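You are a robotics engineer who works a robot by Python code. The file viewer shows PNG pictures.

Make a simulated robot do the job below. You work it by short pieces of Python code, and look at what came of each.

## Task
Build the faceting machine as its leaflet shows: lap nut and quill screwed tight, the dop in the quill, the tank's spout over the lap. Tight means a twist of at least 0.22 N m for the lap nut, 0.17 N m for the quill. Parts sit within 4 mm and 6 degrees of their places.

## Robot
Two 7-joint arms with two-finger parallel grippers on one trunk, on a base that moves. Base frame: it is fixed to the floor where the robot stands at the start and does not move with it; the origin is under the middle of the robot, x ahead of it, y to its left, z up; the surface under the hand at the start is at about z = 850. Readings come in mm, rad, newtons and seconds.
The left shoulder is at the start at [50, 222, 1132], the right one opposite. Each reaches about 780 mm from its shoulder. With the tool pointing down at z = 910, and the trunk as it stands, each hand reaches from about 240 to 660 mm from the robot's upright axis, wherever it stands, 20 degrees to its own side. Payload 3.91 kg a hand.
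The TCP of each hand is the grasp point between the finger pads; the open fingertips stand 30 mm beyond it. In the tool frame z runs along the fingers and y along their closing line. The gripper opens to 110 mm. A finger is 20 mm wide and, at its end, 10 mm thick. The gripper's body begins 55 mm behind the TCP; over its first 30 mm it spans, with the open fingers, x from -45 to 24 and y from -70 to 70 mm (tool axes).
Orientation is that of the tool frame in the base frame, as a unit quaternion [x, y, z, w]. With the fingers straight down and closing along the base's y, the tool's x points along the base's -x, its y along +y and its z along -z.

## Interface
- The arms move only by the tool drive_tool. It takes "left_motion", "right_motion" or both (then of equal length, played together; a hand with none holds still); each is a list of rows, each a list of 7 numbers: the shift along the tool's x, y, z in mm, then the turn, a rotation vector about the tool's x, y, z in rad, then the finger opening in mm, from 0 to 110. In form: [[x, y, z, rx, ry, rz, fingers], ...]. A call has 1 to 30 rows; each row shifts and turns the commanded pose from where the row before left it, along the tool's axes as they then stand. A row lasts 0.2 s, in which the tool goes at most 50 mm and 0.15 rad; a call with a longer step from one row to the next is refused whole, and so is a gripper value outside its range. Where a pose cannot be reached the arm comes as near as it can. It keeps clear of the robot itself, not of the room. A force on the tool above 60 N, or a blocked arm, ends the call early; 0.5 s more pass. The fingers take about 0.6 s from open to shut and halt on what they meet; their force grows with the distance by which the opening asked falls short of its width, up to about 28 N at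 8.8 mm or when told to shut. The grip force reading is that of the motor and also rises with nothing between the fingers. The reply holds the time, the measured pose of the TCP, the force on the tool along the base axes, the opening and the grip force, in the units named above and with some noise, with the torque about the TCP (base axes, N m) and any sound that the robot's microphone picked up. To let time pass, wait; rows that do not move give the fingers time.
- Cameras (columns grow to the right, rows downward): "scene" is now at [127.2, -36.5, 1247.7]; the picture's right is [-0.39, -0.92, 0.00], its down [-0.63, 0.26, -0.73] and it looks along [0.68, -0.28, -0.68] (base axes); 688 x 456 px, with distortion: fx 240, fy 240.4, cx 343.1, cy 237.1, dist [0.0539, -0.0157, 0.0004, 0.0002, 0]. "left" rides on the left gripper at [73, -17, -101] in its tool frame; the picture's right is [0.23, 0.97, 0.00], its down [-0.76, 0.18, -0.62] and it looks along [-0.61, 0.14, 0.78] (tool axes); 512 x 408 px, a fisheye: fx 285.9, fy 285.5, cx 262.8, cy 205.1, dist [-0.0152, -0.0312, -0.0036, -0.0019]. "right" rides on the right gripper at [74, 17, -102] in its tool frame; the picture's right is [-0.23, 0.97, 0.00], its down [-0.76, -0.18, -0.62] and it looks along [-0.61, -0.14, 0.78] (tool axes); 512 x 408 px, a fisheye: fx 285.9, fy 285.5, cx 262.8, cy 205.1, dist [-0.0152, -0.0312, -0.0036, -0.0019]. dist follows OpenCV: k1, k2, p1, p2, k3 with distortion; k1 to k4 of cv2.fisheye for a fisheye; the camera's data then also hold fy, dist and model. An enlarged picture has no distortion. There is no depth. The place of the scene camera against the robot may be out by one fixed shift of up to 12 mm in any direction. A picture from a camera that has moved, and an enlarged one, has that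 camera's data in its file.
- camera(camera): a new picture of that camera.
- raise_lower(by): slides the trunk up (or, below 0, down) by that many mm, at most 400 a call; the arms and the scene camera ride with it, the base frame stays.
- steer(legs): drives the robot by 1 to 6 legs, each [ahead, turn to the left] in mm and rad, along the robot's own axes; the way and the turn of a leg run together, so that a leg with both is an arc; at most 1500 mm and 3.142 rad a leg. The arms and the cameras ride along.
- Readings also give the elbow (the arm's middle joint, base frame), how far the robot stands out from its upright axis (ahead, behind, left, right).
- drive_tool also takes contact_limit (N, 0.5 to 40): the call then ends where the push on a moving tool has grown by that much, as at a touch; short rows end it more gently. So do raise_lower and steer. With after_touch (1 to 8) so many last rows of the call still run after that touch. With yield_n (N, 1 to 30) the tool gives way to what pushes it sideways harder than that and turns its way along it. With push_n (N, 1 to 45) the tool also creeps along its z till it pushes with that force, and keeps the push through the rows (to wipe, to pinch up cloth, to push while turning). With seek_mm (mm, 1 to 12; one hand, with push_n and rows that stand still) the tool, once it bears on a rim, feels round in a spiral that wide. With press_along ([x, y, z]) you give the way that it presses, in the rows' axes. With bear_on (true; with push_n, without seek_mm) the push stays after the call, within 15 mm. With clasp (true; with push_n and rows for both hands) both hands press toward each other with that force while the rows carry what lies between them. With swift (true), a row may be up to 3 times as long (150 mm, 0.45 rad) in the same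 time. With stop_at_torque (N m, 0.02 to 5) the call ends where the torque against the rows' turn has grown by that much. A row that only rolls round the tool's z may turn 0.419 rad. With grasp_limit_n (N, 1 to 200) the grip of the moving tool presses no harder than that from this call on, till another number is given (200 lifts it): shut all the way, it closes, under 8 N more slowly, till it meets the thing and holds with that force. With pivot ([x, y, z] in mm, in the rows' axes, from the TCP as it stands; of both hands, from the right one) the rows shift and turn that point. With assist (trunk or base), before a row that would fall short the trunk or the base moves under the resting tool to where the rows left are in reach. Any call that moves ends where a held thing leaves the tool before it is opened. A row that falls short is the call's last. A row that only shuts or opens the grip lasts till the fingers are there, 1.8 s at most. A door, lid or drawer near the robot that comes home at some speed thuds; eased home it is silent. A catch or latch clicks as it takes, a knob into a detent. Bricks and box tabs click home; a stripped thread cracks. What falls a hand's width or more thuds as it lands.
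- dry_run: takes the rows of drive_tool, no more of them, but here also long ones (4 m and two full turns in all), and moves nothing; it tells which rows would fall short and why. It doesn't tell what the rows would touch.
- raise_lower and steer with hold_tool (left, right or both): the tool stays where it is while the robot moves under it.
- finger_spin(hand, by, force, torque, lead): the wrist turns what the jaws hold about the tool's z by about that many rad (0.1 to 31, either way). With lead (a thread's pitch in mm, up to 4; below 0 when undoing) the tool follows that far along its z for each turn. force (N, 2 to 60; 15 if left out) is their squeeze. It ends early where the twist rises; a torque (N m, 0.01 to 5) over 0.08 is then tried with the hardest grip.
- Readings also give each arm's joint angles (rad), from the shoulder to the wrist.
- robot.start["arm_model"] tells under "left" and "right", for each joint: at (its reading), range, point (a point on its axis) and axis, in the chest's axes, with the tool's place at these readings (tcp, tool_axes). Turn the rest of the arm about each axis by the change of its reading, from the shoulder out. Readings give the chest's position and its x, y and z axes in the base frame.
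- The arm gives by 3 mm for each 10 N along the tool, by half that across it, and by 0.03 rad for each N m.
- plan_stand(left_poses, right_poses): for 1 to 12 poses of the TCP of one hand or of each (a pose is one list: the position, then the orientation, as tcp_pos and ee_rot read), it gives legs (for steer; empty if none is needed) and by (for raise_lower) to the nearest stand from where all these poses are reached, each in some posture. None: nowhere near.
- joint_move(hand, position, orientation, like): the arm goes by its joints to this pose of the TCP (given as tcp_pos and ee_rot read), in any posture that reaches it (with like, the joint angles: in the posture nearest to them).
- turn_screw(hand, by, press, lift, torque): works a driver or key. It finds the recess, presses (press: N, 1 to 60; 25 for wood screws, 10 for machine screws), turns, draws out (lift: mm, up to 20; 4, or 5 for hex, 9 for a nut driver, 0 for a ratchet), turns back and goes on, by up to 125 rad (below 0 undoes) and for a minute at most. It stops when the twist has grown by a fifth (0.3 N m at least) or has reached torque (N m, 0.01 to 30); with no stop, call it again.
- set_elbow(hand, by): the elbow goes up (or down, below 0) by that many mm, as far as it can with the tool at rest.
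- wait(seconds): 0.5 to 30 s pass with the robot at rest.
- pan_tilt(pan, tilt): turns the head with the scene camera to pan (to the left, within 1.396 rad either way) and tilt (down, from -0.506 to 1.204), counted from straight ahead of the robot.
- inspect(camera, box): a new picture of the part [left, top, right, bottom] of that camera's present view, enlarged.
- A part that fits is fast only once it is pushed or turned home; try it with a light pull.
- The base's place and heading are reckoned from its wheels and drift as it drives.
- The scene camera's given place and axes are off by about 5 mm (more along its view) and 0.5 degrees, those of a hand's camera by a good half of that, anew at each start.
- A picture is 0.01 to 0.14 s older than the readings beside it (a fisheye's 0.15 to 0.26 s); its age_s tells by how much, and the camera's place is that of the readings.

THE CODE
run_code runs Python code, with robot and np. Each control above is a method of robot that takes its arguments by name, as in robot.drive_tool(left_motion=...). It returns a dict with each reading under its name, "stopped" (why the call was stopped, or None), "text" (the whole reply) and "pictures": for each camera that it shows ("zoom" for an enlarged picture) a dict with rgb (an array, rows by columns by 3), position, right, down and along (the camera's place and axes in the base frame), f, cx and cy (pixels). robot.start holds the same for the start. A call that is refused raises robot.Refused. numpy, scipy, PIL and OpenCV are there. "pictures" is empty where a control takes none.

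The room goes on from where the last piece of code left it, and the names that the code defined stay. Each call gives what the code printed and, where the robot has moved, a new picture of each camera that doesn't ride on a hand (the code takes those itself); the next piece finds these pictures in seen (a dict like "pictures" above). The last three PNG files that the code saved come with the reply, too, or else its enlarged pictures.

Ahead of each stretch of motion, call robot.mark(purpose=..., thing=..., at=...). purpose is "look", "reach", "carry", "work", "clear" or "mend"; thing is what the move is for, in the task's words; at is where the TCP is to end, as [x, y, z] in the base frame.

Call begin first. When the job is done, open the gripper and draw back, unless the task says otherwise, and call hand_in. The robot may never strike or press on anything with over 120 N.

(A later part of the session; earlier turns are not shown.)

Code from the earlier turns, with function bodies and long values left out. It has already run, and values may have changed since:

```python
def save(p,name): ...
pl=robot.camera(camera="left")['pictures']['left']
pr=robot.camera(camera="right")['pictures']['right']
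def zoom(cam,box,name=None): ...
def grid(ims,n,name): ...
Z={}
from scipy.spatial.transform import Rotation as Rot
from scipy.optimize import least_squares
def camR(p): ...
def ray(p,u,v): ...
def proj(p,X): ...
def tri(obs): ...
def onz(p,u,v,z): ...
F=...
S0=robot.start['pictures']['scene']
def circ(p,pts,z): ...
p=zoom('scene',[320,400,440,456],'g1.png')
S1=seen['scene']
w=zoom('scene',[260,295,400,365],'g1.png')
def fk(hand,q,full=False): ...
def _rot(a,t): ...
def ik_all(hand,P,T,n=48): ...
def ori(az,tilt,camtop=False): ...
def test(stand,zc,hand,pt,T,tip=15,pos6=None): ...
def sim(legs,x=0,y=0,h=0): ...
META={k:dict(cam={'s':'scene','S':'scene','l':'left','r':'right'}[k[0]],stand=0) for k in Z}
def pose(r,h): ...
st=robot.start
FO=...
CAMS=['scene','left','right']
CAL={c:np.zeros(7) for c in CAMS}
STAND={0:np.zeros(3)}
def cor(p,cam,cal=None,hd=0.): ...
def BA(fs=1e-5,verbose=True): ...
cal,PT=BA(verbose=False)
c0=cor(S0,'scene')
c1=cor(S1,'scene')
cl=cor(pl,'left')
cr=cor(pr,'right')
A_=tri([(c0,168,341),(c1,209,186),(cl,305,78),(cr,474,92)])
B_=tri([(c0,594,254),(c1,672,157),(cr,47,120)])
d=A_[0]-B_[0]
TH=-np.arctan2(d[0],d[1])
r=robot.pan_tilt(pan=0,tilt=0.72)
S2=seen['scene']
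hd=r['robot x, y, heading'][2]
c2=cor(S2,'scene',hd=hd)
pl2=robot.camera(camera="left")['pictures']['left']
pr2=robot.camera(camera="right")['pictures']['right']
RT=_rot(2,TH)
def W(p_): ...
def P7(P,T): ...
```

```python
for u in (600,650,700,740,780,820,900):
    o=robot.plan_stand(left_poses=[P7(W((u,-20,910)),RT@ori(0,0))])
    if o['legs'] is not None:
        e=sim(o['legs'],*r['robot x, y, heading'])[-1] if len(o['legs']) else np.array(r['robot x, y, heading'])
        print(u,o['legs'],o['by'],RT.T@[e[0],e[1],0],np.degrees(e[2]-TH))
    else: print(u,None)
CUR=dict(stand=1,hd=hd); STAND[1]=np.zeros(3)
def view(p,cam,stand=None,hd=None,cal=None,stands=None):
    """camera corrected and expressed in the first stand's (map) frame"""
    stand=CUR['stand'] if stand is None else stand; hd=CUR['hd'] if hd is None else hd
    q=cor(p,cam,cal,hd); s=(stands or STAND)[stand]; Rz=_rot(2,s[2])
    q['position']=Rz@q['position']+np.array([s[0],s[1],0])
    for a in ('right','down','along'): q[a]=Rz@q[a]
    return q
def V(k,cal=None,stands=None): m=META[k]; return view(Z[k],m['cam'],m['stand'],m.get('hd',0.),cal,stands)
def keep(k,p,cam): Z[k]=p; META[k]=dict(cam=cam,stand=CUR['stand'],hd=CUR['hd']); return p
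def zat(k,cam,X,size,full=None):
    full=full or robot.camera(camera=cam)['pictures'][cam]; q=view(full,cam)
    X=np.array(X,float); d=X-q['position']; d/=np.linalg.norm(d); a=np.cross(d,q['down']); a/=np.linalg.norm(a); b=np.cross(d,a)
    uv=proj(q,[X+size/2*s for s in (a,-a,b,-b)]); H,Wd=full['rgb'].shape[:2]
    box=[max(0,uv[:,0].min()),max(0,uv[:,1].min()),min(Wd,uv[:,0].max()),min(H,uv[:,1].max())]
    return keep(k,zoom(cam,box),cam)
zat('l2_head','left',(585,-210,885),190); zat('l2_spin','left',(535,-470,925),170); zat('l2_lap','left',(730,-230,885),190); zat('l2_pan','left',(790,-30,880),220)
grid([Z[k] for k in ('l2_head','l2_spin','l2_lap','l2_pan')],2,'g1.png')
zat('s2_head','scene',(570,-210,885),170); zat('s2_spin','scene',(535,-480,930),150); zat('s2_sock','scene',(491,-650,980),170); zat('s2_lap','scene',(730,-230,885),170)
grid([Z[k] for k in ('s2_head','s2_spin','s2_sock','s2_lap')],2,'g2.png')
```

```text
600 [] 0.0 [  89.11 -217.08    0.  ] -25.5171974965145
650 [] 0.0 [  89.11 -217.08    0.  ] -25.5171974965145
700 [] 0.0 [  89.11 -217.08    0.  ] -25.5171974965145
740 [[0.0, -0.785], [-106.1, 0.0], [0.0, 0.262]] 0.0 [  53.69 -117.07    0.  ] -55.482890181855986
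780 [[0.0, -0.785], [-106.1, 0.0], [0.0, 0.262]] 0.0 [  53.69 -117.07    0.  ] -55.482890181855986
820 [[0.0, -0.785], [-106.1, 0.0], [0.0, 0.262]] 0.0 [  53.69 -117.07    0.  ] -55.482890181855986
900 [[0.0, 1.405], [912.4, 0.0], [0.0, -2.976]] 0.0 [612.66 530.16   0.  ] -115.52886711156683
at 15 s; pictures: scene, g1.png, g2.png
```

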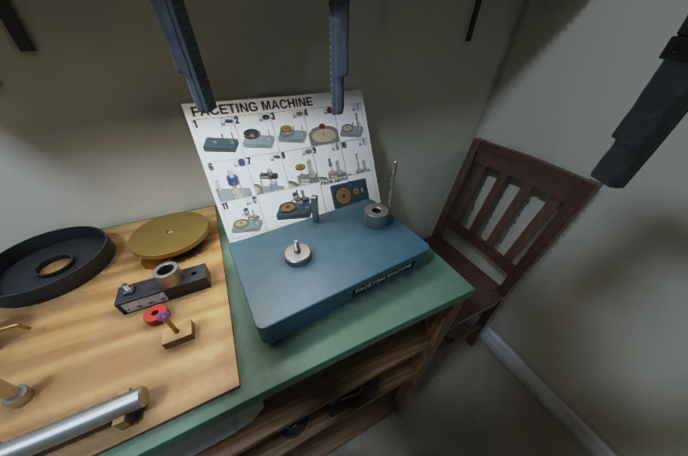

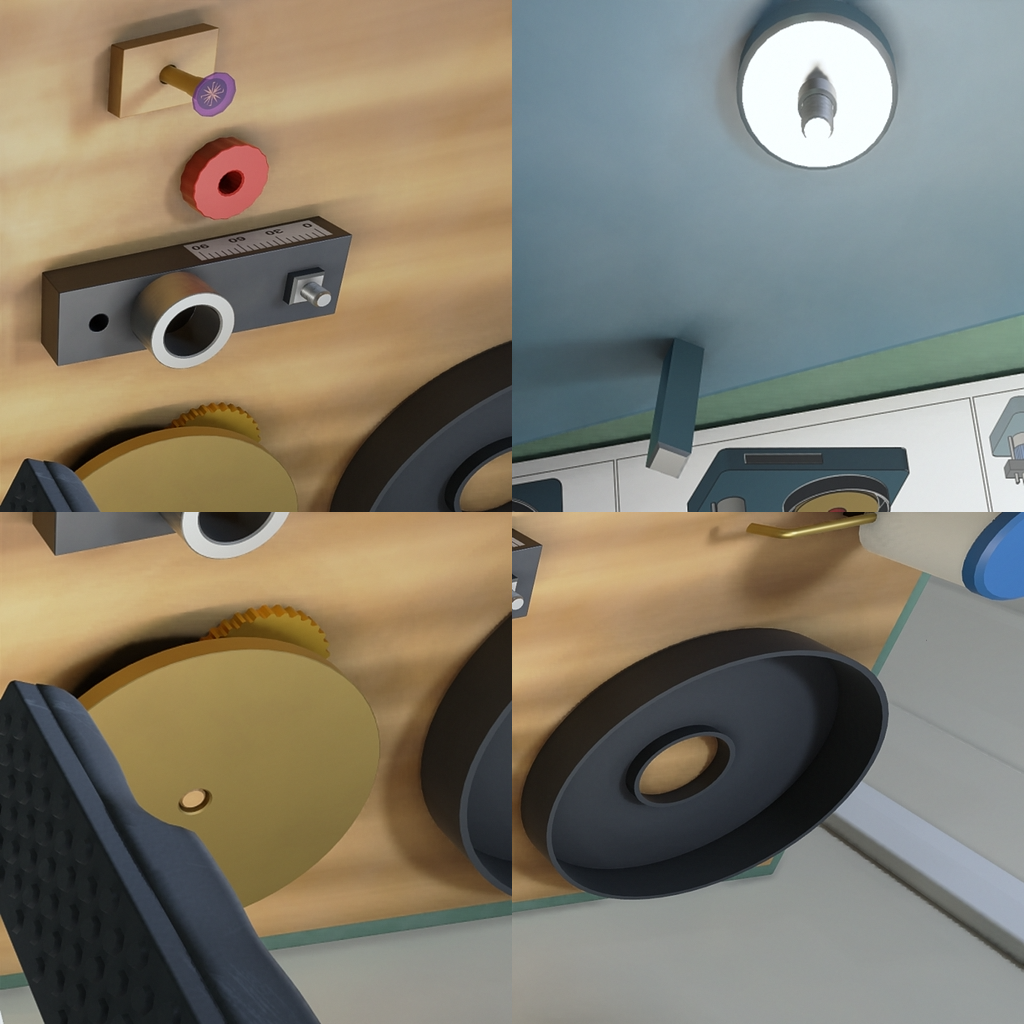

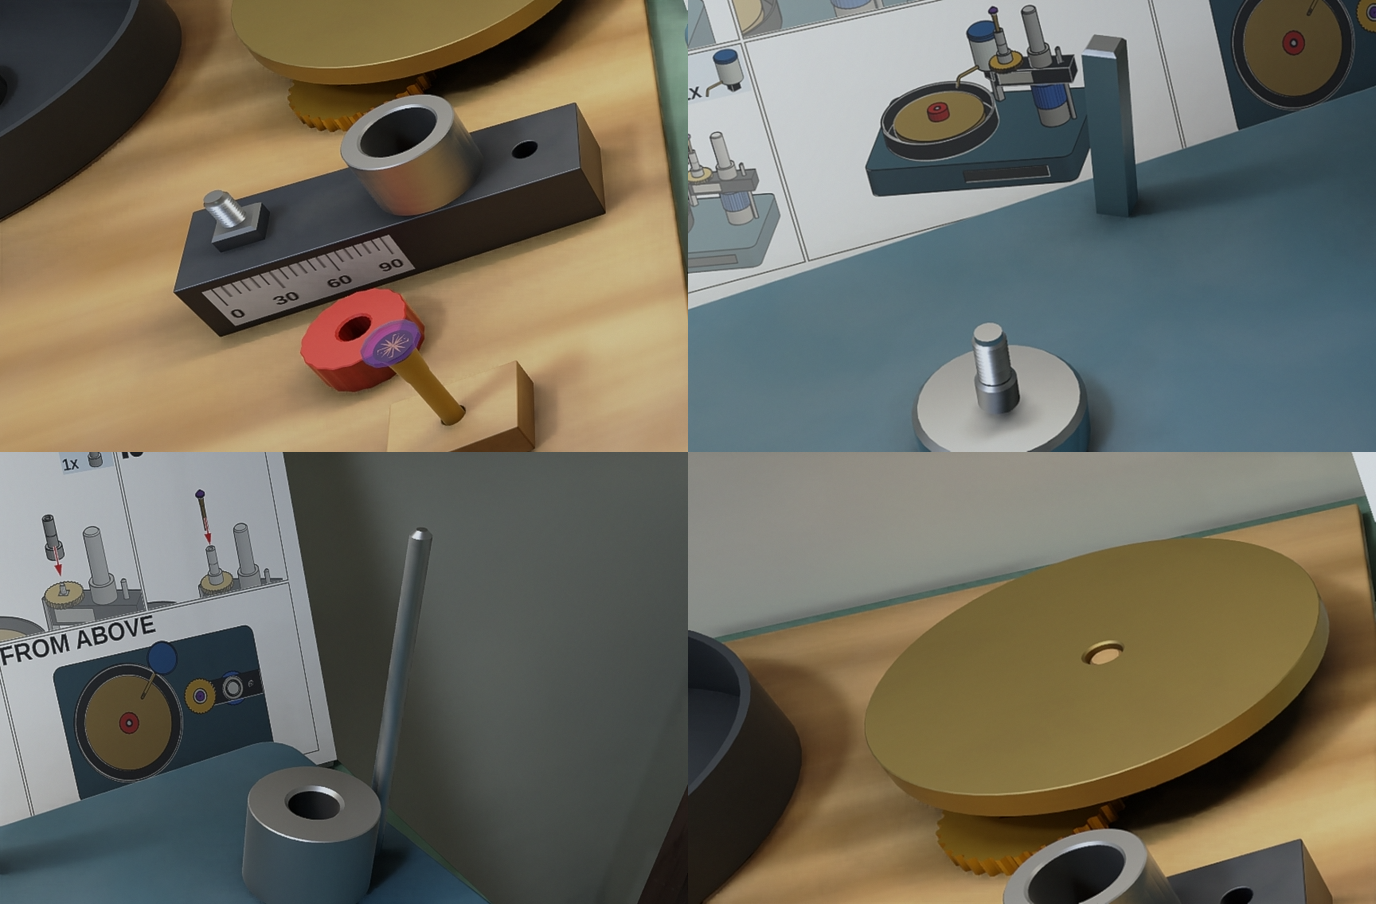

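```python
for u in (620,660,690,710,730,750,780):
    o=robot.plan_stand(left_poses=[P7(W((u,0,940)),RT@ori(0,0))],right_poses=[P7(W((u,-440,940)),RT@ori(0,0))])
    if o['legs'] is not None:
        e=sim(o['legs'],*r['robot x, y, heading'])[-1] if len(o['legs']) else np.array(r['robot x, y, heading'])
        print(u,o['legs'],o['by'],RT.T@[e[0],e[1],0],np.degrees(e[2]-TH))
    else: print(u,None)
def add(n,*obs): F.setdefault(n,[]).extend(obs)
add('nut',('l2_head',231,181.5),('s2_head',354,328)); add('bush',('l2_head',192.5,330),('s2_head',399,132)); add('hhole',('l2_head',98.5,322.5),('s2_head',525,149))
add('stud',('l2_head',324,300),('s2_head',214,197)); add('dophole',('l2_head',168,75),('s2_head',453,415))
add('hc1',('l2_head',59,294),('s2_head',582,170)); add('hc2',('l2_head',58,366),('s2_head',576,102)); add('hc3',('l2_head',352,235),('s2_head',173,291)); add('hc4',('l2_head',335,313),('s2_head',193,212))
add('hb1',('l2_head',42,272),('s2_head',606,212)); add('hb3',('l2_head',318,216),('s2_head',221,336))
add('spin',('l2_spin',817-512,128),('s2_spin',988-688,331)); add('sock',('s2_sock',314,802-452)); add('rod',('s2_sock',421.5,530-452))
add('postfoot',('l2_spin',704-512,348),('s2_spin',1096-688,213)); add('posttop',('l2_spin',667.5-512,462),('s2_spin',1103-688,43),('s_spin',364,478.5-452))
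add('lap',('l2_lap',195,801-512),('s2_lap',1103-688,653-452),('s_lap',1007-688,161.5),('s1_lap',1020-688,108.5))
def BA(verbose=False,fs=1e-5):
    names=[k for k in F if len(F[k])>1]; X0=np.array([tri([(V(a),u,w) for a,u,w in F[k]])[0] for k in names]); sts=[s for s in STAND if s>0]; ns=3*len(sts)
    def un(x):
        cal={c:x[7*i:7*i+7] for i,c in enumerate(CAMS)}; cal['shift']=x[21:24]
        S={0:np.zeros(3)}; S.update({s:x[27+3*i:30+3*i] for i,s in enumerate(sts)})
        return cal,x[24:27],S,x[27+ns:].reshape(-1,3)
    def res(x):
        cal,fg,S,X=un(x); C={}; out=[]
        def g(k):
            if k not in C: C[k]=V(k,cal,S)
            return C[k]
        for n,Xi in zip(names,X):
            for k,u,v in F[n]: out+=list((proj(g(k),Xi)[0]-(u,v))/np.hypot(1.,0.25*Z[k]['f']/np.linalg.norm(Xi-g(k)['position'])))
        for k,u,v,h,r_,sx,sy in FO:
            P,T=pose(r_,h); out+=list((proj(cor(Z[k],META[k]['cam'],cal,META[k].get('hd',0)),P+T@np.array([(10+fg[0])*sx,sy*(r_[h+'_finger_gap']/2+fg[1]),30+fg[2]]))[0]-(u,v))/2.5)
        for c in CAMS:
            s=1 if c=='scene' else .6
            out+=list(cal[c][:3]/(np.array([4,4,7])*s))+list(cal[c][3:6]/(0.007*s))+[cal[c][6]/fs]
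        out+=list(cal['shift']/6)+list(fg/1.)
        for s in sts: out+=list(S[s]/np.array([50,50,.1]))
        return np.array(out)
    x0=np.r_[np.concatenate([CAL[c] for c in CAMS]),CAL['shift'],np.zeros(3),np.concatenate([STAND[s] for s in sts]),X0.ravel()]
    s=least_squares(res,x0,x_scale='jac',max_nfev=15); cal,fg,S,X=un(s.x)
    print('cost',s.cost,len(s.fun),'fg',fg,'shift',cal['shift'],{k:(v[:2],np.degrees(v[2]).round(2)) for k,v in S.items()})
    for c in CAMS: print(c,cal[c][:3],np.degrees(cal[c][3:6]),round(cal[c][6],4))
    i=0
    for n,Xi in zip(names,X):
        m=2*len(F[n])
        if verbose or abs(s.fun[i:i+m]).max()>2.5: print(n,RT.T@Xi,s.fun[i:i+m].round(1))
        i+=m
    if verbose: print(s.fun[i:i+2*len(FO)].round(1))
    return cal,S,dict(zip(names,X))
BA(fs=0.01)
cal,S_,PT=BA(True); CAL.update(cal); STAND.update(S_)
```

```text
620 [[0.0, -1.571], [75.0, 0.0], [0.0, 2.094]] 0.0 [  56.79 -284.76    0.  ] 4.448495188827843
660 None
690 None
710 None
730 None
750 None
780 None
cost 67.8626316981271 260 fg [-0.21  0.55  0.03] shift [ 1.75 -5.18 -4.02] {0: (array([0., 0.]), np.float64(0.0)), 1: (array([7.98, 1.14]), np.float64(0.14))}
scene [-4.13 -0.25  3.74] [ 0.48  0.48 -0.  ] 0.0028
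left [-0.38 -0.84 -7.6 ] [0.09 0.26 0.09] -0.0032
right [-0.49 -2.75 -4.47] [-0.4  -0.09 -0.1 ] -0.0013
postfoot [ 654.66 -410.21  901.48] [-1.7  0.2 -0.2 -1.2 -0.5 -1.1 -2.6 -0.1 -0.8  0.6]
cost 69.5580755362652 260 fg [-0.15  0.85  0.17] shift [ 1.86 -4.94 -2.97] {0: (array([0., 0.]), np.float64(0.0)), 1: (array([7.88, 0.92]), np.float64(0.13))}
scene [-3.8   0.18  5.47] [ 0.42  0.49 -0.01] 0.0
left [-0.34 -0.75 -8.92] [0.11 0.25 0.1 ] -0.0
right [-0.41 -2.68 -5.31] [-0.38 -0.12 -0.1 ] 0.0
nut [572.18 -94.44 869.29] [ 0.4  0.5  0.3  1.   0.8 -0.1  0.3 -0.3  0.4 -0.4  0.4 -0.1]
bush [ 623.81 -123.49  911.61] [ 0.6  1.1  0.  -0.4 -0.   1.1  0.8  0.1  0.   0.3 -0.9 -0.3]
hhole [ 624.36 -157.87  883.54] [-0.   0.2 -0.1  0.3  0.3  0.1  0.4 -0.1 -0.1 -0.1 -0.2  0.1]
stud [624.84 -60.62 905.08] [ 0.2  0.7  0.   0.1  0.3  0.2  0.4  0.2 -0.2 -0.6]
dophole [ 518.53 -128.22  868.71] [-0.5 -0.2 -0.3  0.7  0.6  0.4  0.  -0.2  0.4 -1.8  1.1 -0.5]
quill [512.12  58.67 912.36] [ 1.3  0.   1.7 -0.3 -0.  -0.7]
collar [511.06 153.8  900.71] [ 1.  -0.5  1.3 -0.1  0.5  0.2  0.   0.1]
tank [621.4  147.94 947.41] [ 1.6  0.1 -0.9  0.  -2.2  0.3]
spin [ 560.23 -345.58  944.69] [-0.1  0.9  1.1 -0.5  0.2  0.5  1.7 -0.3 -1.6  1.  -1.5  1. ]
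sock [ 591.63 -542.09  937.18] [-0.2  1.   0.1  0.9  0.3 -0.3  0.   0.6]
rod [ 596.14 -577.97 1041.66] [-0.5 -0.  -0.6 -0.4 -0.3 -0.2]
hc1 [ 604.88 -177.81  882.62] [ 0.7  0.2 -0.3 -0.8  0.4  0.6  0.1  0.9 -0.4 -0.8 -1.2 -2.2]
hc2 [ 644.18 -178.09  883.12] [-0.3 -1.   0.4 -0.1  0.1  0.1 -0.3 -0.2 -1.5 -0.8 -0.   0.4]
hc3 [605.39 -40.49 883.23] [-0.9  0.2  1.1 -0.1  1.7  0.3  0.9  0.6  0.7 -0.1]
hc4 [644.58 -40.65 883.42] [-0.2 -0.  -0.8  0.3 -0.1 -0.1  0.3  0.  -0.   0.5]
hb1 [ 604.67 -177.84  853.47] [-0.3  0.2 -0.9 -0.1  0.2 -0.3 -0.3 -0.7 -0.4 -0.  -0.4  0.3]
hb3 [605.23 -40.8  853.24] [-0.1  0.6 -0.6 -0.2 -0.  -0.3  0.9  0.3  0.3 -0.1]
spout [623.54  76.48 869.97] [ 1.1  0.8  1.1  0.  -0.2 -1. ]
leafBL [ 727.08 -223.    850.33] [ 0.8 -0.6 -0.7  0.  -2.   0.7]
postfoot [ 654.61 -410.56  901.34] [-1.9  0.2 -0.3 -1.3 -0.5 -1.  -2.7 -0.1 -0.9  0.5]
posttop [ 654.12 -418.1   971.64] [-2.1 -0.1 -2.2 -0.5 -0.   0.7]
lap [ 775.83 -115.6   889.08] [-0.4  0.7 -0.9  0.1  0.3  0.7  0.5 -0. ]
[-0.1  0.1  0.2  0.8 -0.1  0.  -0.1 -1.4  0.5  0.2  0.1  0.8  0.2 -0.7  0.1 -0.6 -0.4 -0.7 -0.2 -0.7  0.7 -1.2  1.4 -0.1]
at 15 s; pictures: scene
```

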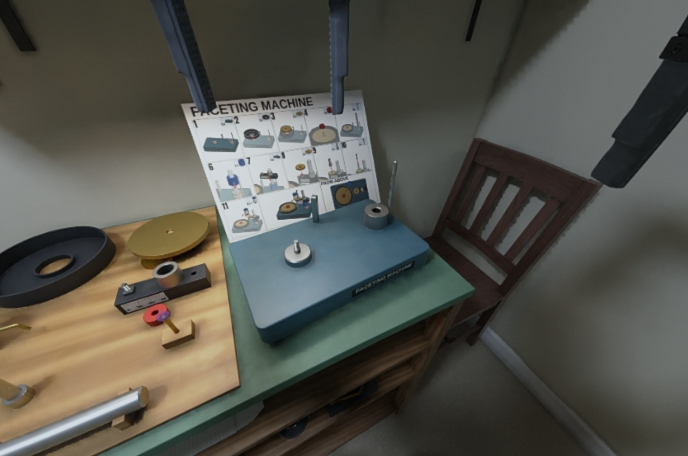

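```python
def circ3(obs,z0,zfix=False,c0=None):
    """obs: {pic:[(u,v),..]} -> centre (map), diameter"""
    cams={k:V(k) for k in obs}
    P0=np.array([onz(cams[k],u,v,z0) for k in obs for u,v in obs[k]])
    def res(x): 
        c=x[:2] if c0 is None else np.array(c0)[:2]
        return [np.linalg.norm(onz(cams[k],u,v,z0 if zfix else x[2])[:2]-c)-x[3] for k in obs for u,v in obs[k]]
    c=P0.mean(0); s=least_squares(res,[c[0],c[1],z0,np.linalg.norm(P0-c,axis=1).mean()])
    if c0 is not None: s.x[:2]=np.array(c0)[:2]
    return s.x[:3],2*s.x[3],np.std(s.fun)
def pc(n,o): print(n,RT.T@o[0],'dia %.1f rms %.2f'%(o[1],o[2])); return o
lap=pc('lap',circ3({'s_lap':[(799-688,178),(1214-688,165),(1015-688,68),(1000-688,273)],'l2_lap':[(380,750-512),(240,649-512),(130,683-512),(300,872-512)],'s2_lap':[(865-688,725-452),(1205-688,538-452),(1000-688,796-452),(1319-688,605-452)]},889))
pc('lap bottom',circ3({'s_lap':[(1000-688,300),(900-688,286),(1120-688,277),(830-688,248)],'s2_lap':[(1000-688,816-452),(1150-688,788-452)],'l2_lap':[(240,637-512)]},879,c0=lap[0]))
pan=pc('pan rim',circ3({'s_pan':[(52,228),(380,68),(572,165),(240,325)],'s1_pan':[(85,190),(370,33),(605,160),(320,324)],'l2_pan':[(888-512,712-512),(795-512,650-512),(546-512,840-512),(635-512,898-512)]},885))
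pc('pan rim in',circ3({'s_pan':[(60,228),(380,72),(565,165),(240,320)],'s1_pan':[(93,190),(370,37),(598,160),(320,319)],'l2_pan':[(883-512,712-512),(795-512,655-512),(552-512,840-512),(635-512,894-512)]},885))
pc('pan foot',circ3({'s_pan':[(583,235),(280,400),(400,379),(500,332)],'s1_pan':[(340,421),(611,260)],'l2_pan':[(521-512,805-512),(760-512,628-512)]},853,c0=pan[0]))
pc('ring',circ3({'s_pan':[(254,243),(411,227),(345,196),(320,277)],'s1_pan':[(283,242),(439,232),(365,196),(358,282)],'l2_pan':[(635-512,787-512),(736-512,753-512),(705-512,732-512),(665-512,808-512)]},866))
pc('ring in',circ3({'s_pan':[(262,243),(403,227),(345,200),(320,273)],'s1_pan':[(291,242),(431,232),(365,200),(358,277)]},866,True))
pc('platter top',circ3({'r_spin':[(328,790-512),(215,707-512),(245,859-512)],'l2_spin':[(743-512,95),(892-512,92),(817-512,21),(817-512,166)],'s2_spin':[(918-688,410),(1081-688,395),(1010-688,346)]},917))
pc('platter foot',circ3({'s_spin':[(189,797-452),(348,818-452),(280,850-452),(220,832-452)],'l_spin':[(832-512,810-512)],'r_spin':[(235,660-512)]},900,c0=PT['spin']))
pc('gear',circ3({'s_lap':[(860-688,305),(1024-688,305),(942-688,345)],'l2_lap':[(275,611-512),(330,650-512)],'s2_lap':[(936-688,830-452),(1000-688,862-452)]},861))
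pc('nut',circ3({'r_head':[(223,212),(303,211),(263,181),(263,245)],'l2_head':[(193,187),(269,174),(235,144),(228,219)]},869))
pc('bush',circ3({'r_head':[(159,372),(248,369),(203,338),(203,403)],'l2_head':[(150,336),(235,322),(198,292),(187,368)]},911))
pc('bush in',circ3({'r_head':[(173,372),(234,369),(203,349),(203,393)]},910.5,True))
pc('sock',circ3({'s2_sock':[(247,803-452),(381,806-452),(314,767-452),(314,843-452)],'r_sock':[(781-512,689-512),(914-512,716-512),(830-512,659-512),(865-512,748-512)]},937))
pc('sock in',circ3({'s2_sock':[(285,802-452),(344,803-452),(314,786-452),(314,819-452)]},937,True))
pc('collar',circ3({'l_col':[(292,830-512),(448,832-512),(370,762-512),(370,902-512)],'s1_col':[(59,182),(282,150),(185,94),(150,246)]},900))
pc('collar in',circ3({'l_col':[(331,830-512),(410,832-512),(370,797-512),(370,869-512)]},900.7,True))
pc('quill',circ3({'l_col':[(75,750-512),(123,750-512),(99,727-512),(99,773-512)]},912.3,True))
pc('quill collar',circ3({'s1_col':[(522,247),(614,243),(570,275),(545,272)]},870,c0=PT['quill']))
pc('tank',circ3({'l_tank':[(825-512,795-512),(956-512,800-512),(890-512,851-512)]},945,True))
for zz in (870,875,880):
    print(zz,'mast',[RT.T@onz(V(k),u,v,zz) for k,u,v in [('l_mast',580-512,195),('s1_mast',1279-688,222),('r_mast',541-512,247),('l_mast',987-512,367),('s1_mast',724-688,255),('r_mast',875-512,226),('l_mast',929-512,343)]])
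```

```text
lap [ 774.75 -116.06  889.48] dia 152.7 rms 0.62
lap bottom [ 774.75 -116.06  878.74] dia 151.4 rms 0.76
pan rim [790.27  95.73 888.79] dia 191.4 rms 0.61
pan rim in [789.43  95.63 889.14] dia 185.1 rms 0.65
pan foot [790.27  95.73 856.74] dia 189.7 rms 1.62
ring [792.11  96.92 865.08] dia 59.6 rms 0.61
ring in [790.26  96.47 866.07] dia 53.2 rms 0.61
platter top [ 561.09 -345.7   916.41] dia 48.5 rms 0.56
platter foot [ 560.23 -345.58  902.62] dia 54.2 rms 0.63
gear [731.18 -82.86 862.21] dia 58.9 rms 0.23
nut [573.14 -94.42 868.41] dia 34.7 rms 0.15
bush [ 624.09 -123.72  911.96] dia 38.8 rms 0.17
bush in [ 625.6  -123.28  910.5 ] dia 26.3 rms 0.04
sock [ 595.15 -544.71  933.93] dia 53.7 rms 0.21
sock in [ 592.04 -542.58  937.  ] dia 23.3 rms 0.06
collar [512.96 154.11 899.05] dia 55.8 rms 0.25
collar in [511.86 153.73 900.7 ] dia 28.3 rms 0.03
quill [512.62  58.09 912.3 ] dia 16.1 rms 0.07
quill collar [512.12  58.67 870.66] dia 24.9 rms 0.27
tank [623.43 149.13 945.  ] dia 54.7 rms 0.00
870 mast [array([ 436.94, -101.16,  870.  ]), array([439.73, -98.48, 870.  ]), array([436.23, -93.97, 870.  ]), array([435.62, 118.  , 870.  ]), array([440.35, 122.39, 870.  ]), array([435.94, 128.21, 870.  ]), array([436.09,  83.19, 870.  ])]
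875 mast [array([435.51, -98.93, 875.  ]), array([434.84, -97.01, 875.  ]), array([434.24, -95.2 , 875.  ]), array([434.21, 117.8 , 875.  ]), array([435.45, 120.57, 875.  ]), array([433.95, 124.33, 875.  ]), array([434.67,  83.37, 875.  ])]
880 mast [array([434.08, -96.7 , 880.  ]), array([429.94, -95.55, 880.  ]), array([432.24, -96.43, 880.  ]), array([432.79, 117.59, 880.  ]), array([430.55, 118.76, 880.  ]), array([431.96, 120.45, 880.  ]), array([433.25,  83.56, 880.  ])]
at 15 s; pictures: none, as the robot has not moved
```

```python
def o2t():
    s=STAND[CUR['stand']]; return RT.T@_rot(2,s[2]),RT.T@np.array([s[0],s[1],0])
def tpose(r,h):
    R,t=o2t(); P,T=pose(r,h); return R@P+t,R@T
def tq(q):
    q=dict(q)
    for a in ('position','right','down','along'): q[a]=RT.T@q[a]
    return q
def TV(k): return tq(V(k))
def tstand(r):
    R,t=o2t(); c=R@np.array(r['chest position'])+t; a=R@np.array(r['chest axes'][0]); return (c[0],c[1],np.degrees(np.arctan2(a[1],a[0]))),c[2]
ST,ZC=tstand(r); print(ST,ZC,tpose(r,'left')[0],tpose(r,'right')[0])
def roll(T,d): return T@_rot(2,np.radians(d))
poses=[('pan pick',(790,96,872),ori(0,0)),('pan place',(560,-346,922),ori(-40,0)),
('lap pick+',(764,-50,905),roll(ori(-80,75),90)),('lap pick-',(764,-50,905),roll(ori(-80,75),-90)),
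('lap place+',(535,-285,955),roll(ori(-68,78),90)),('lap place-',(535,-285,955),roll(ori(-68,78),-90)),
('nut pick',(572,-94,871),ori(0,0)),('nut pick90',(572,-94,871),ori(-90,0)),('nut place',(560,-346,945),ori(0,0)),
('mast pick',(432,0,879),ori(90,30)),('mast pick ct',(432,0,879),ori(90,30,True)),
('mast place',(592,-542,1030),ori(-60,60,True)),('mast place cb',(592,-542,1030),ori(-60,60)),
('col pick',(511,154,885),ori(0,60,True)),('col top',(592,-542,1160),ori(-60,60,True)),('col place',(592,-542,970),ori(-60,60,True)),
('head pick',(625,-100,870),ori(-90,55,True)),('head top',(588,-519,1145),ori(-81,55,True)),('head place',(588,-519,1000),ori(-81,55,True)),
('gear pick',(731,-83,870),ori(-45,0)),('gear place',(582,-480,1030),ori(-45,0)),
('quill pick',(512,58,905),ori(0,0)),('quill place',(582,-480,1085),ori(-45,0)),
('dop place',(582,-480,1140),ori(-45,0)),
('tank pick',(622,148,930),ori(70,40)),('tank place',(654,-418,1030),ori(-57,40)),('tank pick v',(622,148,940),ori(70,0)),('tank place v',(654,-418,1060),ori(-57,0))]
for zc in (1132,1235):
  print(zc)
  for n,pt,T in poses:
    L,s=test(ST,zc,'left',pt,T,pos6=True); L,s2=test(ST,zc,'left',pt,T,pos6=False); print('  %-14s'%n,round(L),None if s is None else '%.2f %s'%(s[0],s[1]),'|',None if s2 is None else '%.2f %s'%(s2[0],s2[1][4:]))
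```

```text
(np.float64(95.93537153785383), np.float64(-217.1195876798718), np.float64(-25.396001283952458)) 1131.7 [ 484.05 -329.31 1212.1 ] [ 268.71 -581.66 1184.7 ]
1132
  pan pick       572 0.40 [1.47 0.39 1.63 0.59 1.61 1.48 2.6 ] | 0.55 [ 1.67 -1.44  0.06]
  pan place      447 0.62 [ 1.75  0.42 -1.84  1.55 -1.4   1.38 -2.3 ] | 0.62 [ 1.74 -1.38  0.84]
  lap pick+      554 0.76 [ 1.16  1.15 -1.63  0.81  0.04  1.24 -0.37] | 0.17 [-2.69 -1.28  2.61]
  lap pick-      554 0.34 [ 1.39  1.12 -2.08  0.81  0.32  1.26  2.66] | 0.61 [ 2.25 -1.39 -0.04]
  lap place+     268 0.18 [-0.1   0.06  0.14  2.33 -2.16  1.17  0.9 ] | 0.18 [ 0.98 -1.17 -2.25]
  lap place-     268 0.18 [-0.1   0.06  0.14  2.33 -2.16  1.17 -2.25] | 0.18 [ 0.98 -1.17  0.9 ]
  nut pick       345 0.49 [ 1.2   1.25 -1.34  2.02 -1.72  1.51 -1.94] | 0.49 [ 1.42 -1.51  1.2 ]
  nut pick90     345 0.28 [ 0.69  1.14 -0.72  2.02 -1.86  1.73  2.72] | 0.49 [ 1.42 -1.51 -0.37]
  nut place      447 0.61 [ 1.89  0.39 -1.96  1.55 -1.26  1.33 -1.64] | 0.61 [ 1.88 -1.33  1.5 ]
  mast pick      219 0.00 [ 1.22  1.33 -1.57  2.51 -1.86  1.96  0.08] | 0.00 [ 1.37 -1.72 -3.  ]
  mast pick ct   219 0.00 [ 2.01  1.22 -2.42  2.51 -1.77  1.72 -3.  ] | 0.00 [ 1.28 -1.96  0.08]
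  mast place     440 0.51 [ 1.89  0.23 -1.98  1.58 -2.35  0.6   1.37] | 0.70 [ 0.76 -0.8  -2.08]
  mast place cb  440 0.51 [ 1.89  0.23 -1.98  1.58 -2.35  0.6  -1.77] | 0.70 [ 0.76 -0.8   1.06]
  col pick       259 0.15 [-0.79  0.04  1.11  2.36 -2.13  0.86 -0.3 ] | 0.15 [ 1.01 -0.86  2.84]
  col top        459 0.67 [ 1.86  0.27 -1.53  1.48 -2.01  0.9   0.84] | 0.67 [ 1.13 -0.9  -2.3 ]
  col place      444 0.31 [ 1.58  0.28 -1.78  1.56 -2.55  0.7   1.25] | 0.69 [ 0.57 -0.8  -2.12]
  head pick      428 0.87 [-0.02  1.15 -0.06  1.65 -1.09  1.11 -1.28] | 0.81 [ 2.05 -1.11  1.86]
  head top       471 0.78 [ 1.9   0.38 -1.62  1.41 -1.37  0.73  0.11] | 0.15 [ 2.71 -0.39  2.75]
  head place     453 0.82 [ 1.53  0.42 -1.56  1.51 -1.79  0.61  0.22] | 0.14 [ 1.58 -0.34 -2.86]
  gear pick      500 0.29 [ 1.86 -0.11  2.28  1.24  1.02  1.07  1.92] | 0.65 [ 1.66 -1.36 -0.06]
  gear place     571 0.25 [ 1.77 -0.16 -1.55  0.61 -1.45  1.72 -2.71] | 0.25 [ 1.69 -1.72  0.44]
  quill pick     293 0.28 [ 2.12  1.92 -2.08  2.23 -1.71  1.69 -2.34] | 0.28 [ 1.43 -1.69  0.8 ]
  quill place    583 0.14 [ 1.88 -0.26 -1.59  0.37 -1.36  1.81 -2.83] | 0.14 [ 1.78 -1.81  0.31]
  dop place      600 None | None
  tank pick      349 0.51 [-0.2   1.9  -0.19  2.   -2.02  1.48 -0.9 ] | 0.51 [ 1.12 -1.48  2.24]
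  tank place     442 0.46 [ 2.02  0.49 -2.03  1.57 -1.55  0.73 -2.54] | 0.94 [ 1.34 -1.01  0.56]
  tank pick v    428 0.69 [ 0.32  1.87 -0.58  1.64 -1.3   1.32 -1.57] | 0.69 [ 1.85 -1.32  1.57]
  tank place v   580 0.01 [ 2.   -0.17 -2.54  0.44 -0.47  1.6   2.99] | 0.31 [ 2.16 -1.68 -0.07]
1235
  pan pick       591 None | None
  pan place      460 0.69 [ 1.53  0.39 -1.88  1.48 -1.58  1.25 -2.3 ] | 0.69 [ 1.56 -1.25  0.84]
  lap pick+      594 None | None
  lap pick-      594 None | None
  lap place+     332 0.44 [-0.25  0.05  0.11  2.08 -1.97  0.94  0.51] | 0.44 [ 1.22 -0.73 -2.52]
  lap place-     332 0.44 [-0.26  0.27 -0.03  2.08 -1.92  0.73 -2.52] | 0.44 [ 1.17 -0.94  0.51]
  nut pick       376 0.62 [ 0.9   1.16 -1.31  1.89 -1.93  1.32 -1.96] | 0.62 [ 1.21 -1.32  1.18]
  nut pick90     376 0.40 [ 0.37  0.98 -0.6   1.89 -2.14  1.61  2.61] | 0.62 [ 1.21 -1.32 -0.39]
  nut place      455 0.70 [ 1.58  0.4  -1.87  1.51 -1.54  1.28 -1.6 ] | 0.70 [ 1.6  -1.28  1.54]
  mast pick      273 0.20 [ 0.82  1.22 -1.53  2.31 -2.2   1.8   0.06] | 0.11 [ 1.1  -1.49 -2.89]
  mast pick ct   273 0.11 [ 1.61  1.06 -2.44  2.31 -2.04  1.49 -2.89] | 0.20 [ 0.94 -1.8   0.06]
  mast place     452 0.18 [ 1.4   0.28 -1.69  1.52 -2.68  0.71  1.19] | 0.68 [ 0.46 -0.75 -2.08]
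  mast place cb  452 0.18 [ 1.4   0.28 -1.69  1.52 -2.68  0.71 -1.95] | 0.68 [ 0.46 -0.75  1.06]
  col pick       328 0.35 [-0.8   0.02  0.86  2.09 -2.09  0.53 -0.54] | 0.42 [-1.01 -1.11 -0.43]
  col top        441 0.61 [ 1.86  0.27 -1.85  1.58 -2.26  0.68  1.2 ] | 0.70 [ 0.84 -0.82 -2.12]
  col place      469 0.03 [ 1.1   0.25 -1.47  1.42 -2.83  0.69  0.99] | 0.66 [ 0.31 -0.67 -2.02]
  head pick      473 1.11 [ 0.3   1.19 -0.75  1.41 -0.76  0.88 -1.69] | 0.88 [ 1.99 -1.09  1.62]
  head top       454 0.82 [ 1.62  0.41 -1.54  1.51 -1.7   0.67  0.21] | 0.20 [ 0.6  -1.51  2.8 ]
  head place     468 0.79 [ 1.33  0.39 -1.6   1.43 -1.95  0.47  0.21] | 0.44 [ 1.12 -0.14 -2.46]
  gear pick      522 0.31 [ 0.87 -0.06  0.84  1.09  2.49  1.7   2.11] | 0.81 [ 1.6  -1.18 -0.11]
  gear place     561 0.30 [ 1.55 -0.1  -1.51  0.73 -1.63  1.59 -2.65] | 0.30 [ 1.51 -1.59  0.49]
  quill pick     317 0.38 [-0.64  1.01  0.49  2.14 -2.06  1.62 -2.45] | 0.38 [ 1.08 -1.62  0.69]
  quill place    564 0.28 [ 1.69 -0.12 -1.59  0.7  -1.47  1.64 -2.66] | 0.28 [ 1.67 -1.64  0.48]
  dop place      572 0.24 [ 1.78 -0.16 -1.54  0.59 -1.45  1.74 -2.72] | 0.24 [ 1.69 -1.74  0.43]
  tank pick      376 0.50 [ 1.52  1.48 -2.03  1.89 -2.33  1.51 -0.86] | 0.50 [ 0.81 -1.51  2.28]
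  tank place     441 0.60 [ 1.71  0.52 -1.93  1.58 -1.92  0.7  -2.4 ] | 0.94 [ 1.   -1.04  0.52]
  tank pick v    437 0.83 [ 0.08  1.74 -0.57  1.6  -1.4   1.09 -1.55] | 0.83 [ 1.74 -1.09  1.59]
  tank place v   566 0.01 [ 1.29 -0.39  0.24  0.68  2.78  1.95  2.76] | 0.44 [ 1.76 -1.56  0.08]
at 15 s; pictures: none, as the robot has not moved
```

```python
LAST={'r':r}; GRIP={'left':110.,'right':110.}
def slerp(Ta,Tb,s): return Ta@Rot.from_rotvec(s*Rot.from_matrix(Ta.T@Tb).as_rotvec()).as_matrix()
def ang(Ta,Tb): return np.linalg.norm(Rot.from_matrix(Ta.T@Tb).as_rotvec())
def lerp(a,b,s): return (a[0]+(b[0]-a[0])*s,slerp(a[1],b[1],s),a[2]+(b[2]-a[2])*s)
def path(start,vias,step=42,astep=0.135,blend=40,ease=True):
    K=[start]
    for v in vias:
        K.append((np.array(v[0],float),K[-1][1] if len(v)<2 or v[1] is None else v[1],K[-1][2] if len(v)<3 or v[2] is None else float(v[2])))
    D=[K[0]]; cur=K[0]
    for i in range(1,len(K)):
        if i<len(K)-1:
            la=np.linalg.norm(K[i][0]-K[i-1][0]);lb=np.linalg.norm(K[i+1][0]-K[i][0]); bl=vias[i-1][3] if len(vias[i-1])>3 else blend
            a=lerp(K[i],K[i-1],min(.5,bl/max(la,1e-6))); b=lerp(K[i],K[i+1],min(.5,bl/max(lb,1e-6)))
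            D+=[lerp(cur,a,s) for s in np.linspace(0,1,12)[1:]]
            D+=[lerp(lerp(a,K[i],s),lerp(K[i],b,s),s) for s in np.linspace(0,1,14)[1:]]; cur=b
        else: D+=[lerp(cur,K[i],s) for s in np.linspace(0,1,12)[1:]]
    c=np.r_[0,np.cumsum([max(np.linalg.norm(b[0]-a[0])/step,ang(a[1],b[1])/astep,abs(b[2]-a[2])/30,1e-9) for a,b in zip(D,D[1:])])]
    n=1
    while True:
        w_=np.array([min(1,0.38*(i+1),0.30*(n-i)) if ease else 1 for i in range(n)],float)
        if w_.sum()>=c[-1]-1e-6: break
        n+=1
    out=[]
    for s in np.cumsum(w_)/w_.sum()*c[-1]:
        j=min(max(np.searchsorted(c,s),1),len(D)-1); out.append(lerp(D[j-1],D[j],min(1,(s-c[j-1])/(c[j]-c[j-1]))))
    return out
def torows(start,pts):
    rows=[];a=start
    for b in pts:
        rows.append([float(x) for x in np.r_[a[1].T@(b[0]-a[0]),Rot.from_matrix(a[1].T@b[1]).as_rotvec(),np.clip(b[2],0,110)]]); a=b
    return rows
def now(h='left'): P,T=tpose(LAST['r'],h); return (P,T,GRIP[h])
def status(r,h='left'):
    P,T=tpose(r,h); R,_=o2t()
    print('t %.1f'%r['clock'],h,'P',P.round(1),'z',T[:,2].round(3).tolist(),'y',T[:,1].round(3).tolist(),'F',(R@np.array(r[h+'_wrist_force'])).round(1),'M',(R@np.array(r[h+'_moment'])).round(2),'gap',r[h+'_finger_gap'],'grip',r[h+'_finger_force'])
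    print('   q',np.array(r[h+'_joint angles']),'chest',r['chest position'],'odo',r['robot x, y, heading'],'stopped:',r['stopped'])
    for l in r['text'].split('\n'):
        if not l.startswith(('clock','left_','right_','trunk travel','robot x','stands out','chest','head pan','stops so far')): print('   >',l)
def go(vias,h='left',dry=False,step=42,astep=0.135,blend=40,ease=True,still=0,start=None,**kw):
    s=start or now(h); pts=path(s,vias,step,astep,blend,ease); rows=torows(s,pts); rows+=[[0,0,0,0,0,0,rows[-1][6]]]*still
    if dry:
        if len(rows)>30: rows=torows(s,[pts[i] for i in np.linspace(0,len(pts)-1,30).round().astype(int)])
        o=robot.dry_run(**{h+'_motion':rows}); print(len(pts),'rows:',o['text']); return o
    for i in range(0,len(rows),30):
        r=robot.drive_tool(**{h+'_motion':rows[i:i+30]},**kw); LAST['r']=r; GRIP[h]=rows[i:i+30][-1][6]
        if r['stopped']: break
    status(r,h); return r
def grip(g,h='left',n=1,**kw):
    r=robot.drive_tool(**{h+'_motion':[[0,0,0,0,0,0,g]]*n},**kw); LAST['r']=r; GRIP[h]=float(g); status(r,h); return r
def mark(purpose,thing,P):
    R,t=o2t(); robot.mark(purpose=purpose,thing=thing,at=[float(x) for x in R.T@(np.array(P,float)-t)])
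go([((700,40,1060),ori(0,0),85),((790,96,945),ori(0,0),78),((790,96,888),ori(0,0),78)],dry=True)
```

```text
18 rows: left hand would fall short: row 16 (row 16: joint 7 at its end (1 is at the shoulder); short by 13.0 mm and 0.0 rad; another posture of the arm reaches the last pose; with assist the robot looks for a place from which the rows are in reach)
at 15 s; pictures: scene
```

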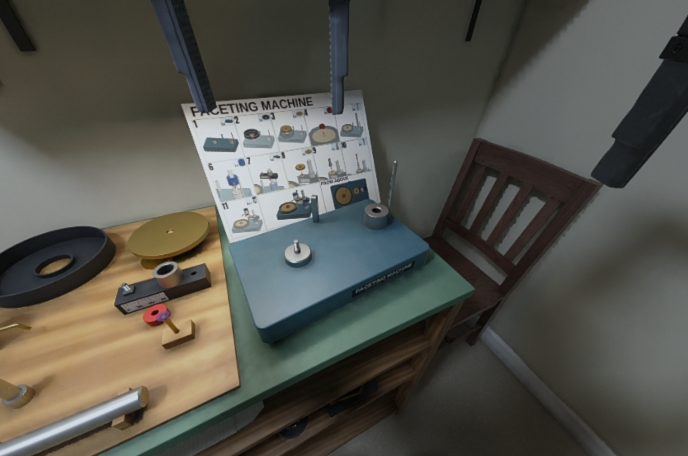

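```python
Tp=ori(45,0)
o=go([((735,40,1050),Tp,85),((790,96,940),Tp,78),((790,96,888),Tp,78)],dry=True)
assert 'fall short' not in o['text']
mark('reach','splash pan',(790,96,888))
LAST['r']=robot.pan_tilt(pan=0.42,tilt=0.66)
r=go([((735,40,1050),Tp,85),((790,96,940),Tp,78)],blend=80)
pl=keep('l3_full',robot.camera(camera='left')['pictures']['left'],'left')
zat('l3_ring','left',W((790,96,866)),90,pl); zat('s3_pan','scene',W((790,96,895)),170)
grid([pl,Z['l3_ring']],2,'g1.png'); save(Z['s3_pan'],'g2.png')
```

```text
18 rows: every row is in reach
t 19.9 left P [790.   94.6 938. ] z [-0.003, 0.001, -1.0] y [-0.705, 0.71, 0.003] F [0.6 0.3 0.3] M [0.01 0.01 0.02] gap 76.8 grip 0.0
   q [ 1.7   0.97 -1.94  0.62 -1.31  1.48 -2.29] chest [50.4, -231.0, 1131.6] odo [52.0, -228.8, -0.611] stopped: None
   > left joints allow a turn about the tool's z of: [0.698, -5.236]
at 20 s; pictures: scene, g1.png, g2.png
```

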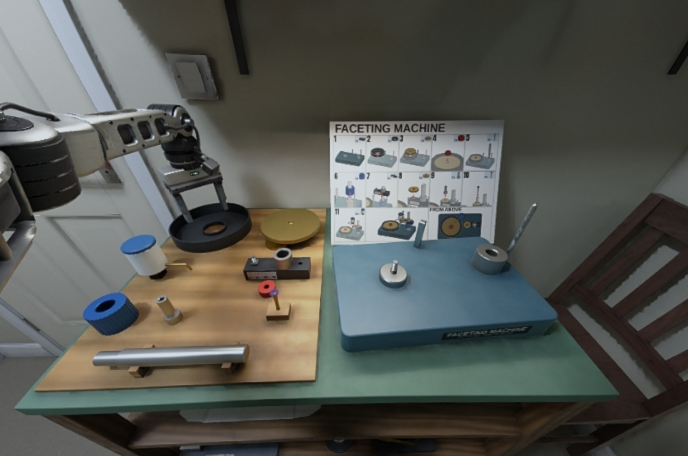

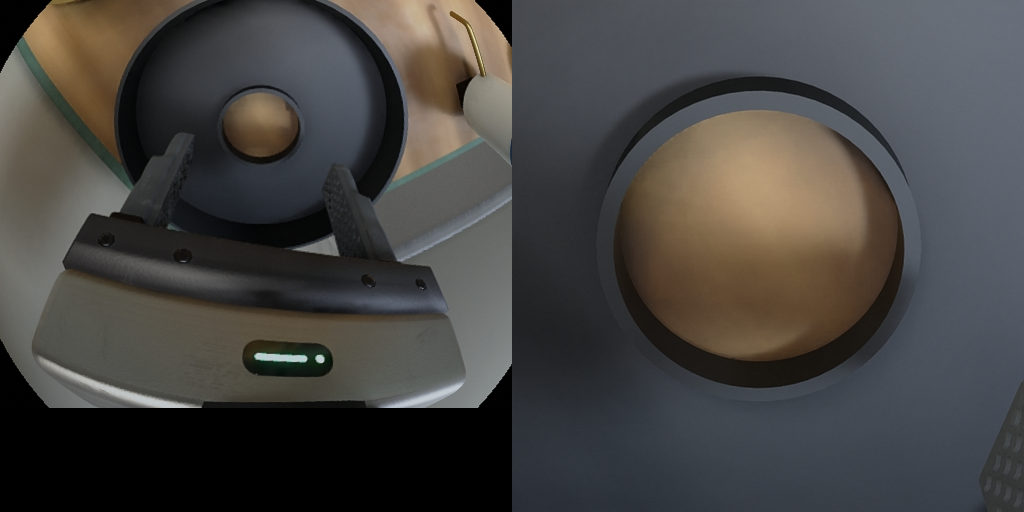

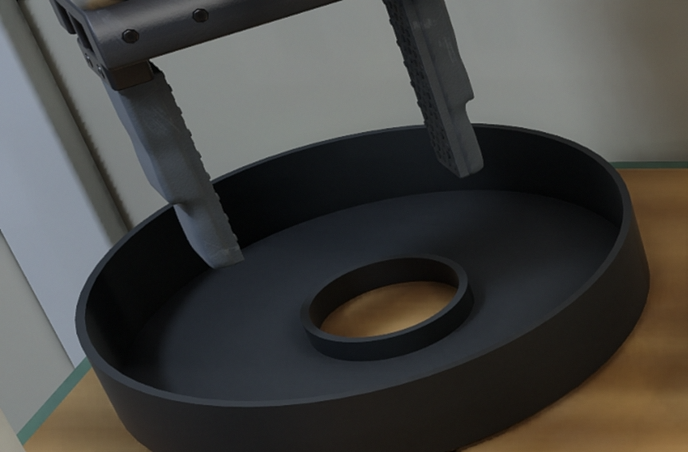

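```python
r3=LAST['r']
pc('ring L',circ3({'l3_ring':[(597-512,246),(921-512,246),(759-512,91),(759-512,402)]},865.5,True))
pc('ring L in',circ3({'l3_ring':[(613-512,246),(904-512,246),(759-512,110),(759-512,388)]},865.5,True))
pc('ring S',circ3({'s3_pan':[(301,311),(468,281),(420,256),(350,341)]},865.5,True))
pc('ring both',circ3({'s3_pan':[(301,311),(468,281),(420,256),(350,341)],'l3_ring':[(597-512,246),(921-512,246),(759-512,91),(759-512,402)]},865.5))
P,T=tpose(r3,'left')
for sx in (1,-1):
    for sy in (1,-1): print(sx,sy,proj(TV('s3_pan'),P+T@np.array([10*sx,sy*39,30])))
S3=seen['scene']
zat('s3_head','scene',W((590,-110,885)),170,S3); zat('s3_spin','scene',W((600,-380,935)),160,S3); zat('s3_sock','scene',W((592,-560,980)),170,S3); zat('s3_col','scene',W((540,110,895)),190,S3)
grid([Z[k] for k in ('s3_head','s3_spin','s3_sock','s3_col')],2,'g1.png')
save(zat('s3_hand','scene',W(P+[0,0,95]),290,S3),'g2.png')
save(zat('r3_spin','right',W((600,-380,935)),160),'g3.png')
```

```text
ring L [790.07  92.93 865.5 ] dia 60.3 rms 0.09
ring L in [ 790.09   92.77 2040.72] dia 54.1 rms 0.03
ring S [789.79  97.83 865.36] dia 58.6 rms 0.57
ring both [788.94  94.83 866.08] dia 59.5 rms 1.75
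1 1 [[259.9  255.06]]
1 -1 [[471.73 174.28]]
-1 1 [[238.2  233.84]]
-1 -1 [[448.03 155.82]]
at 20 s; pictures: g1.png, g2.png, g3.png
```

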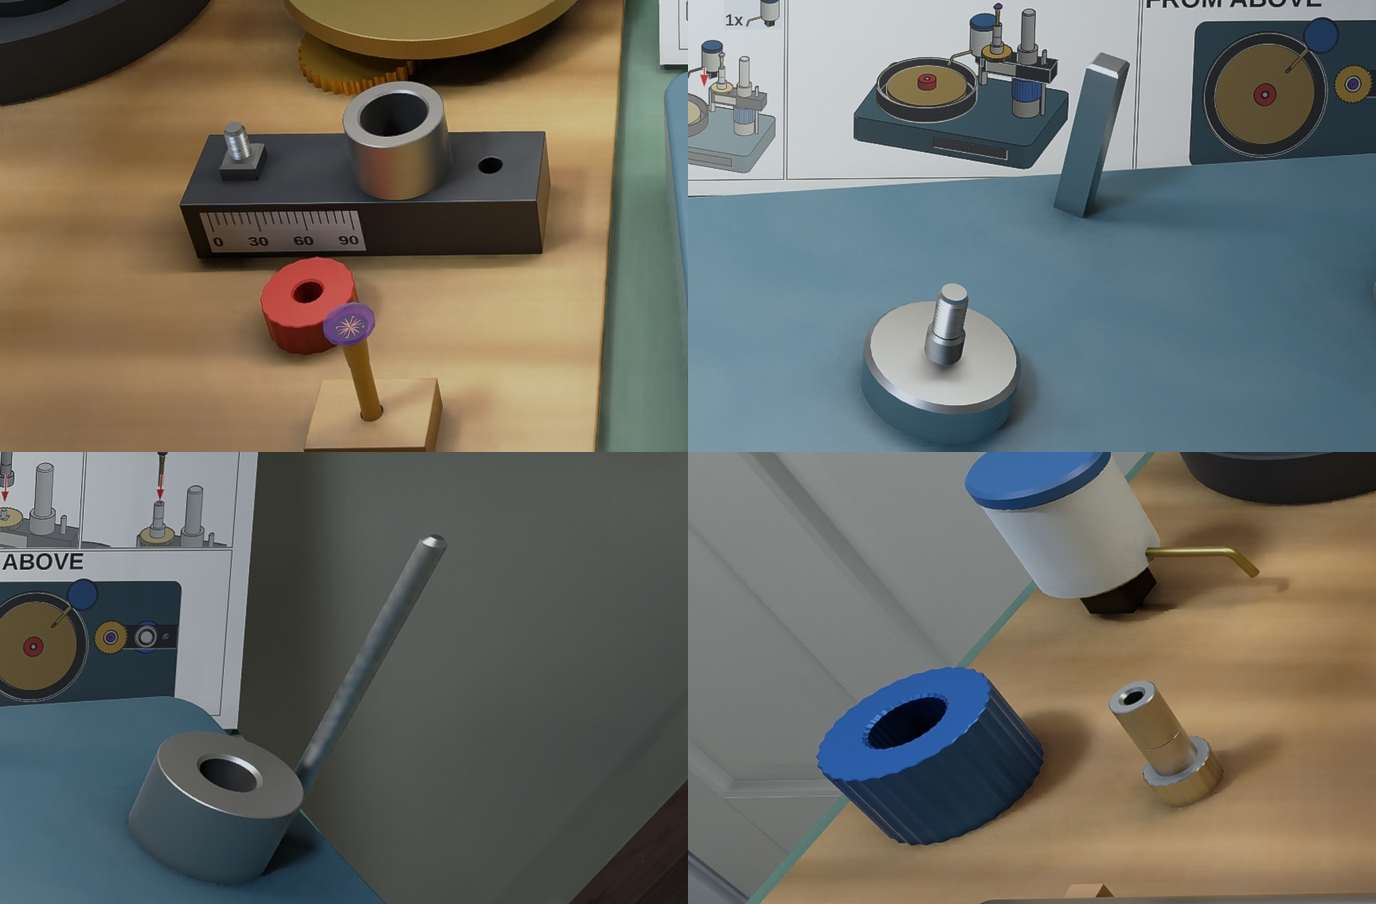

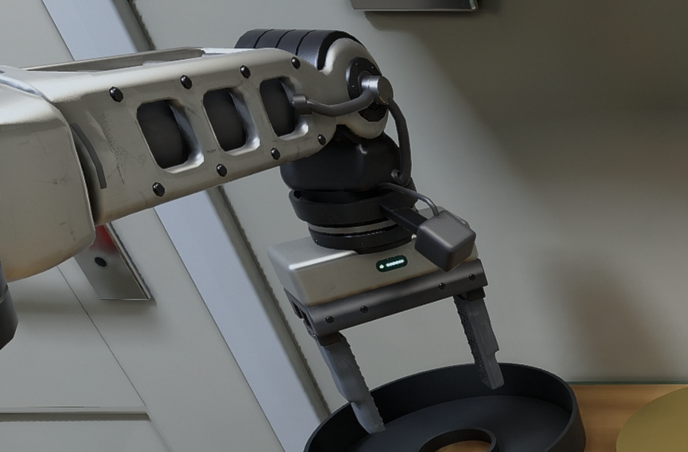

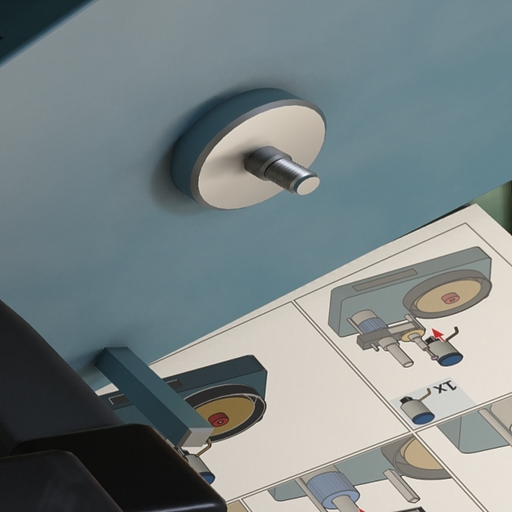

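```python
P,T=tpose(r3,'left')
zat('l3_f1','left',W(P+T@np.array([0,-39,18])),50,pl); zat('l3_f2','left',W(P+T@np.array([0,39,18])),50,pl)
grid([Z['l3_f1'],Z['l3_f2']],2,'g1.png')
for k,sy in (('l3_f1',-1),('l3_f2',1)):
    for sx in (1,-1): print(k,sx,proj(TV(k),P+T@np.array([9.85*sx,sy*(38.4+.85),30.17])))
save(zat('s3_f','scene',W(P+[0,0,-20]),90,S3),'g2.png'); print(r3['left_finger_gap'])
```

```text
l3_f1 1 [[306.04 142.79]]
l3_f1 -1 [[292.77 296.32]]
l3_f2 1 [[258.36 125.05]]
l3_f2 -1 [[191.9 273.3]]
76.8
at 20 s; pictures: g1.png, g2.png
```

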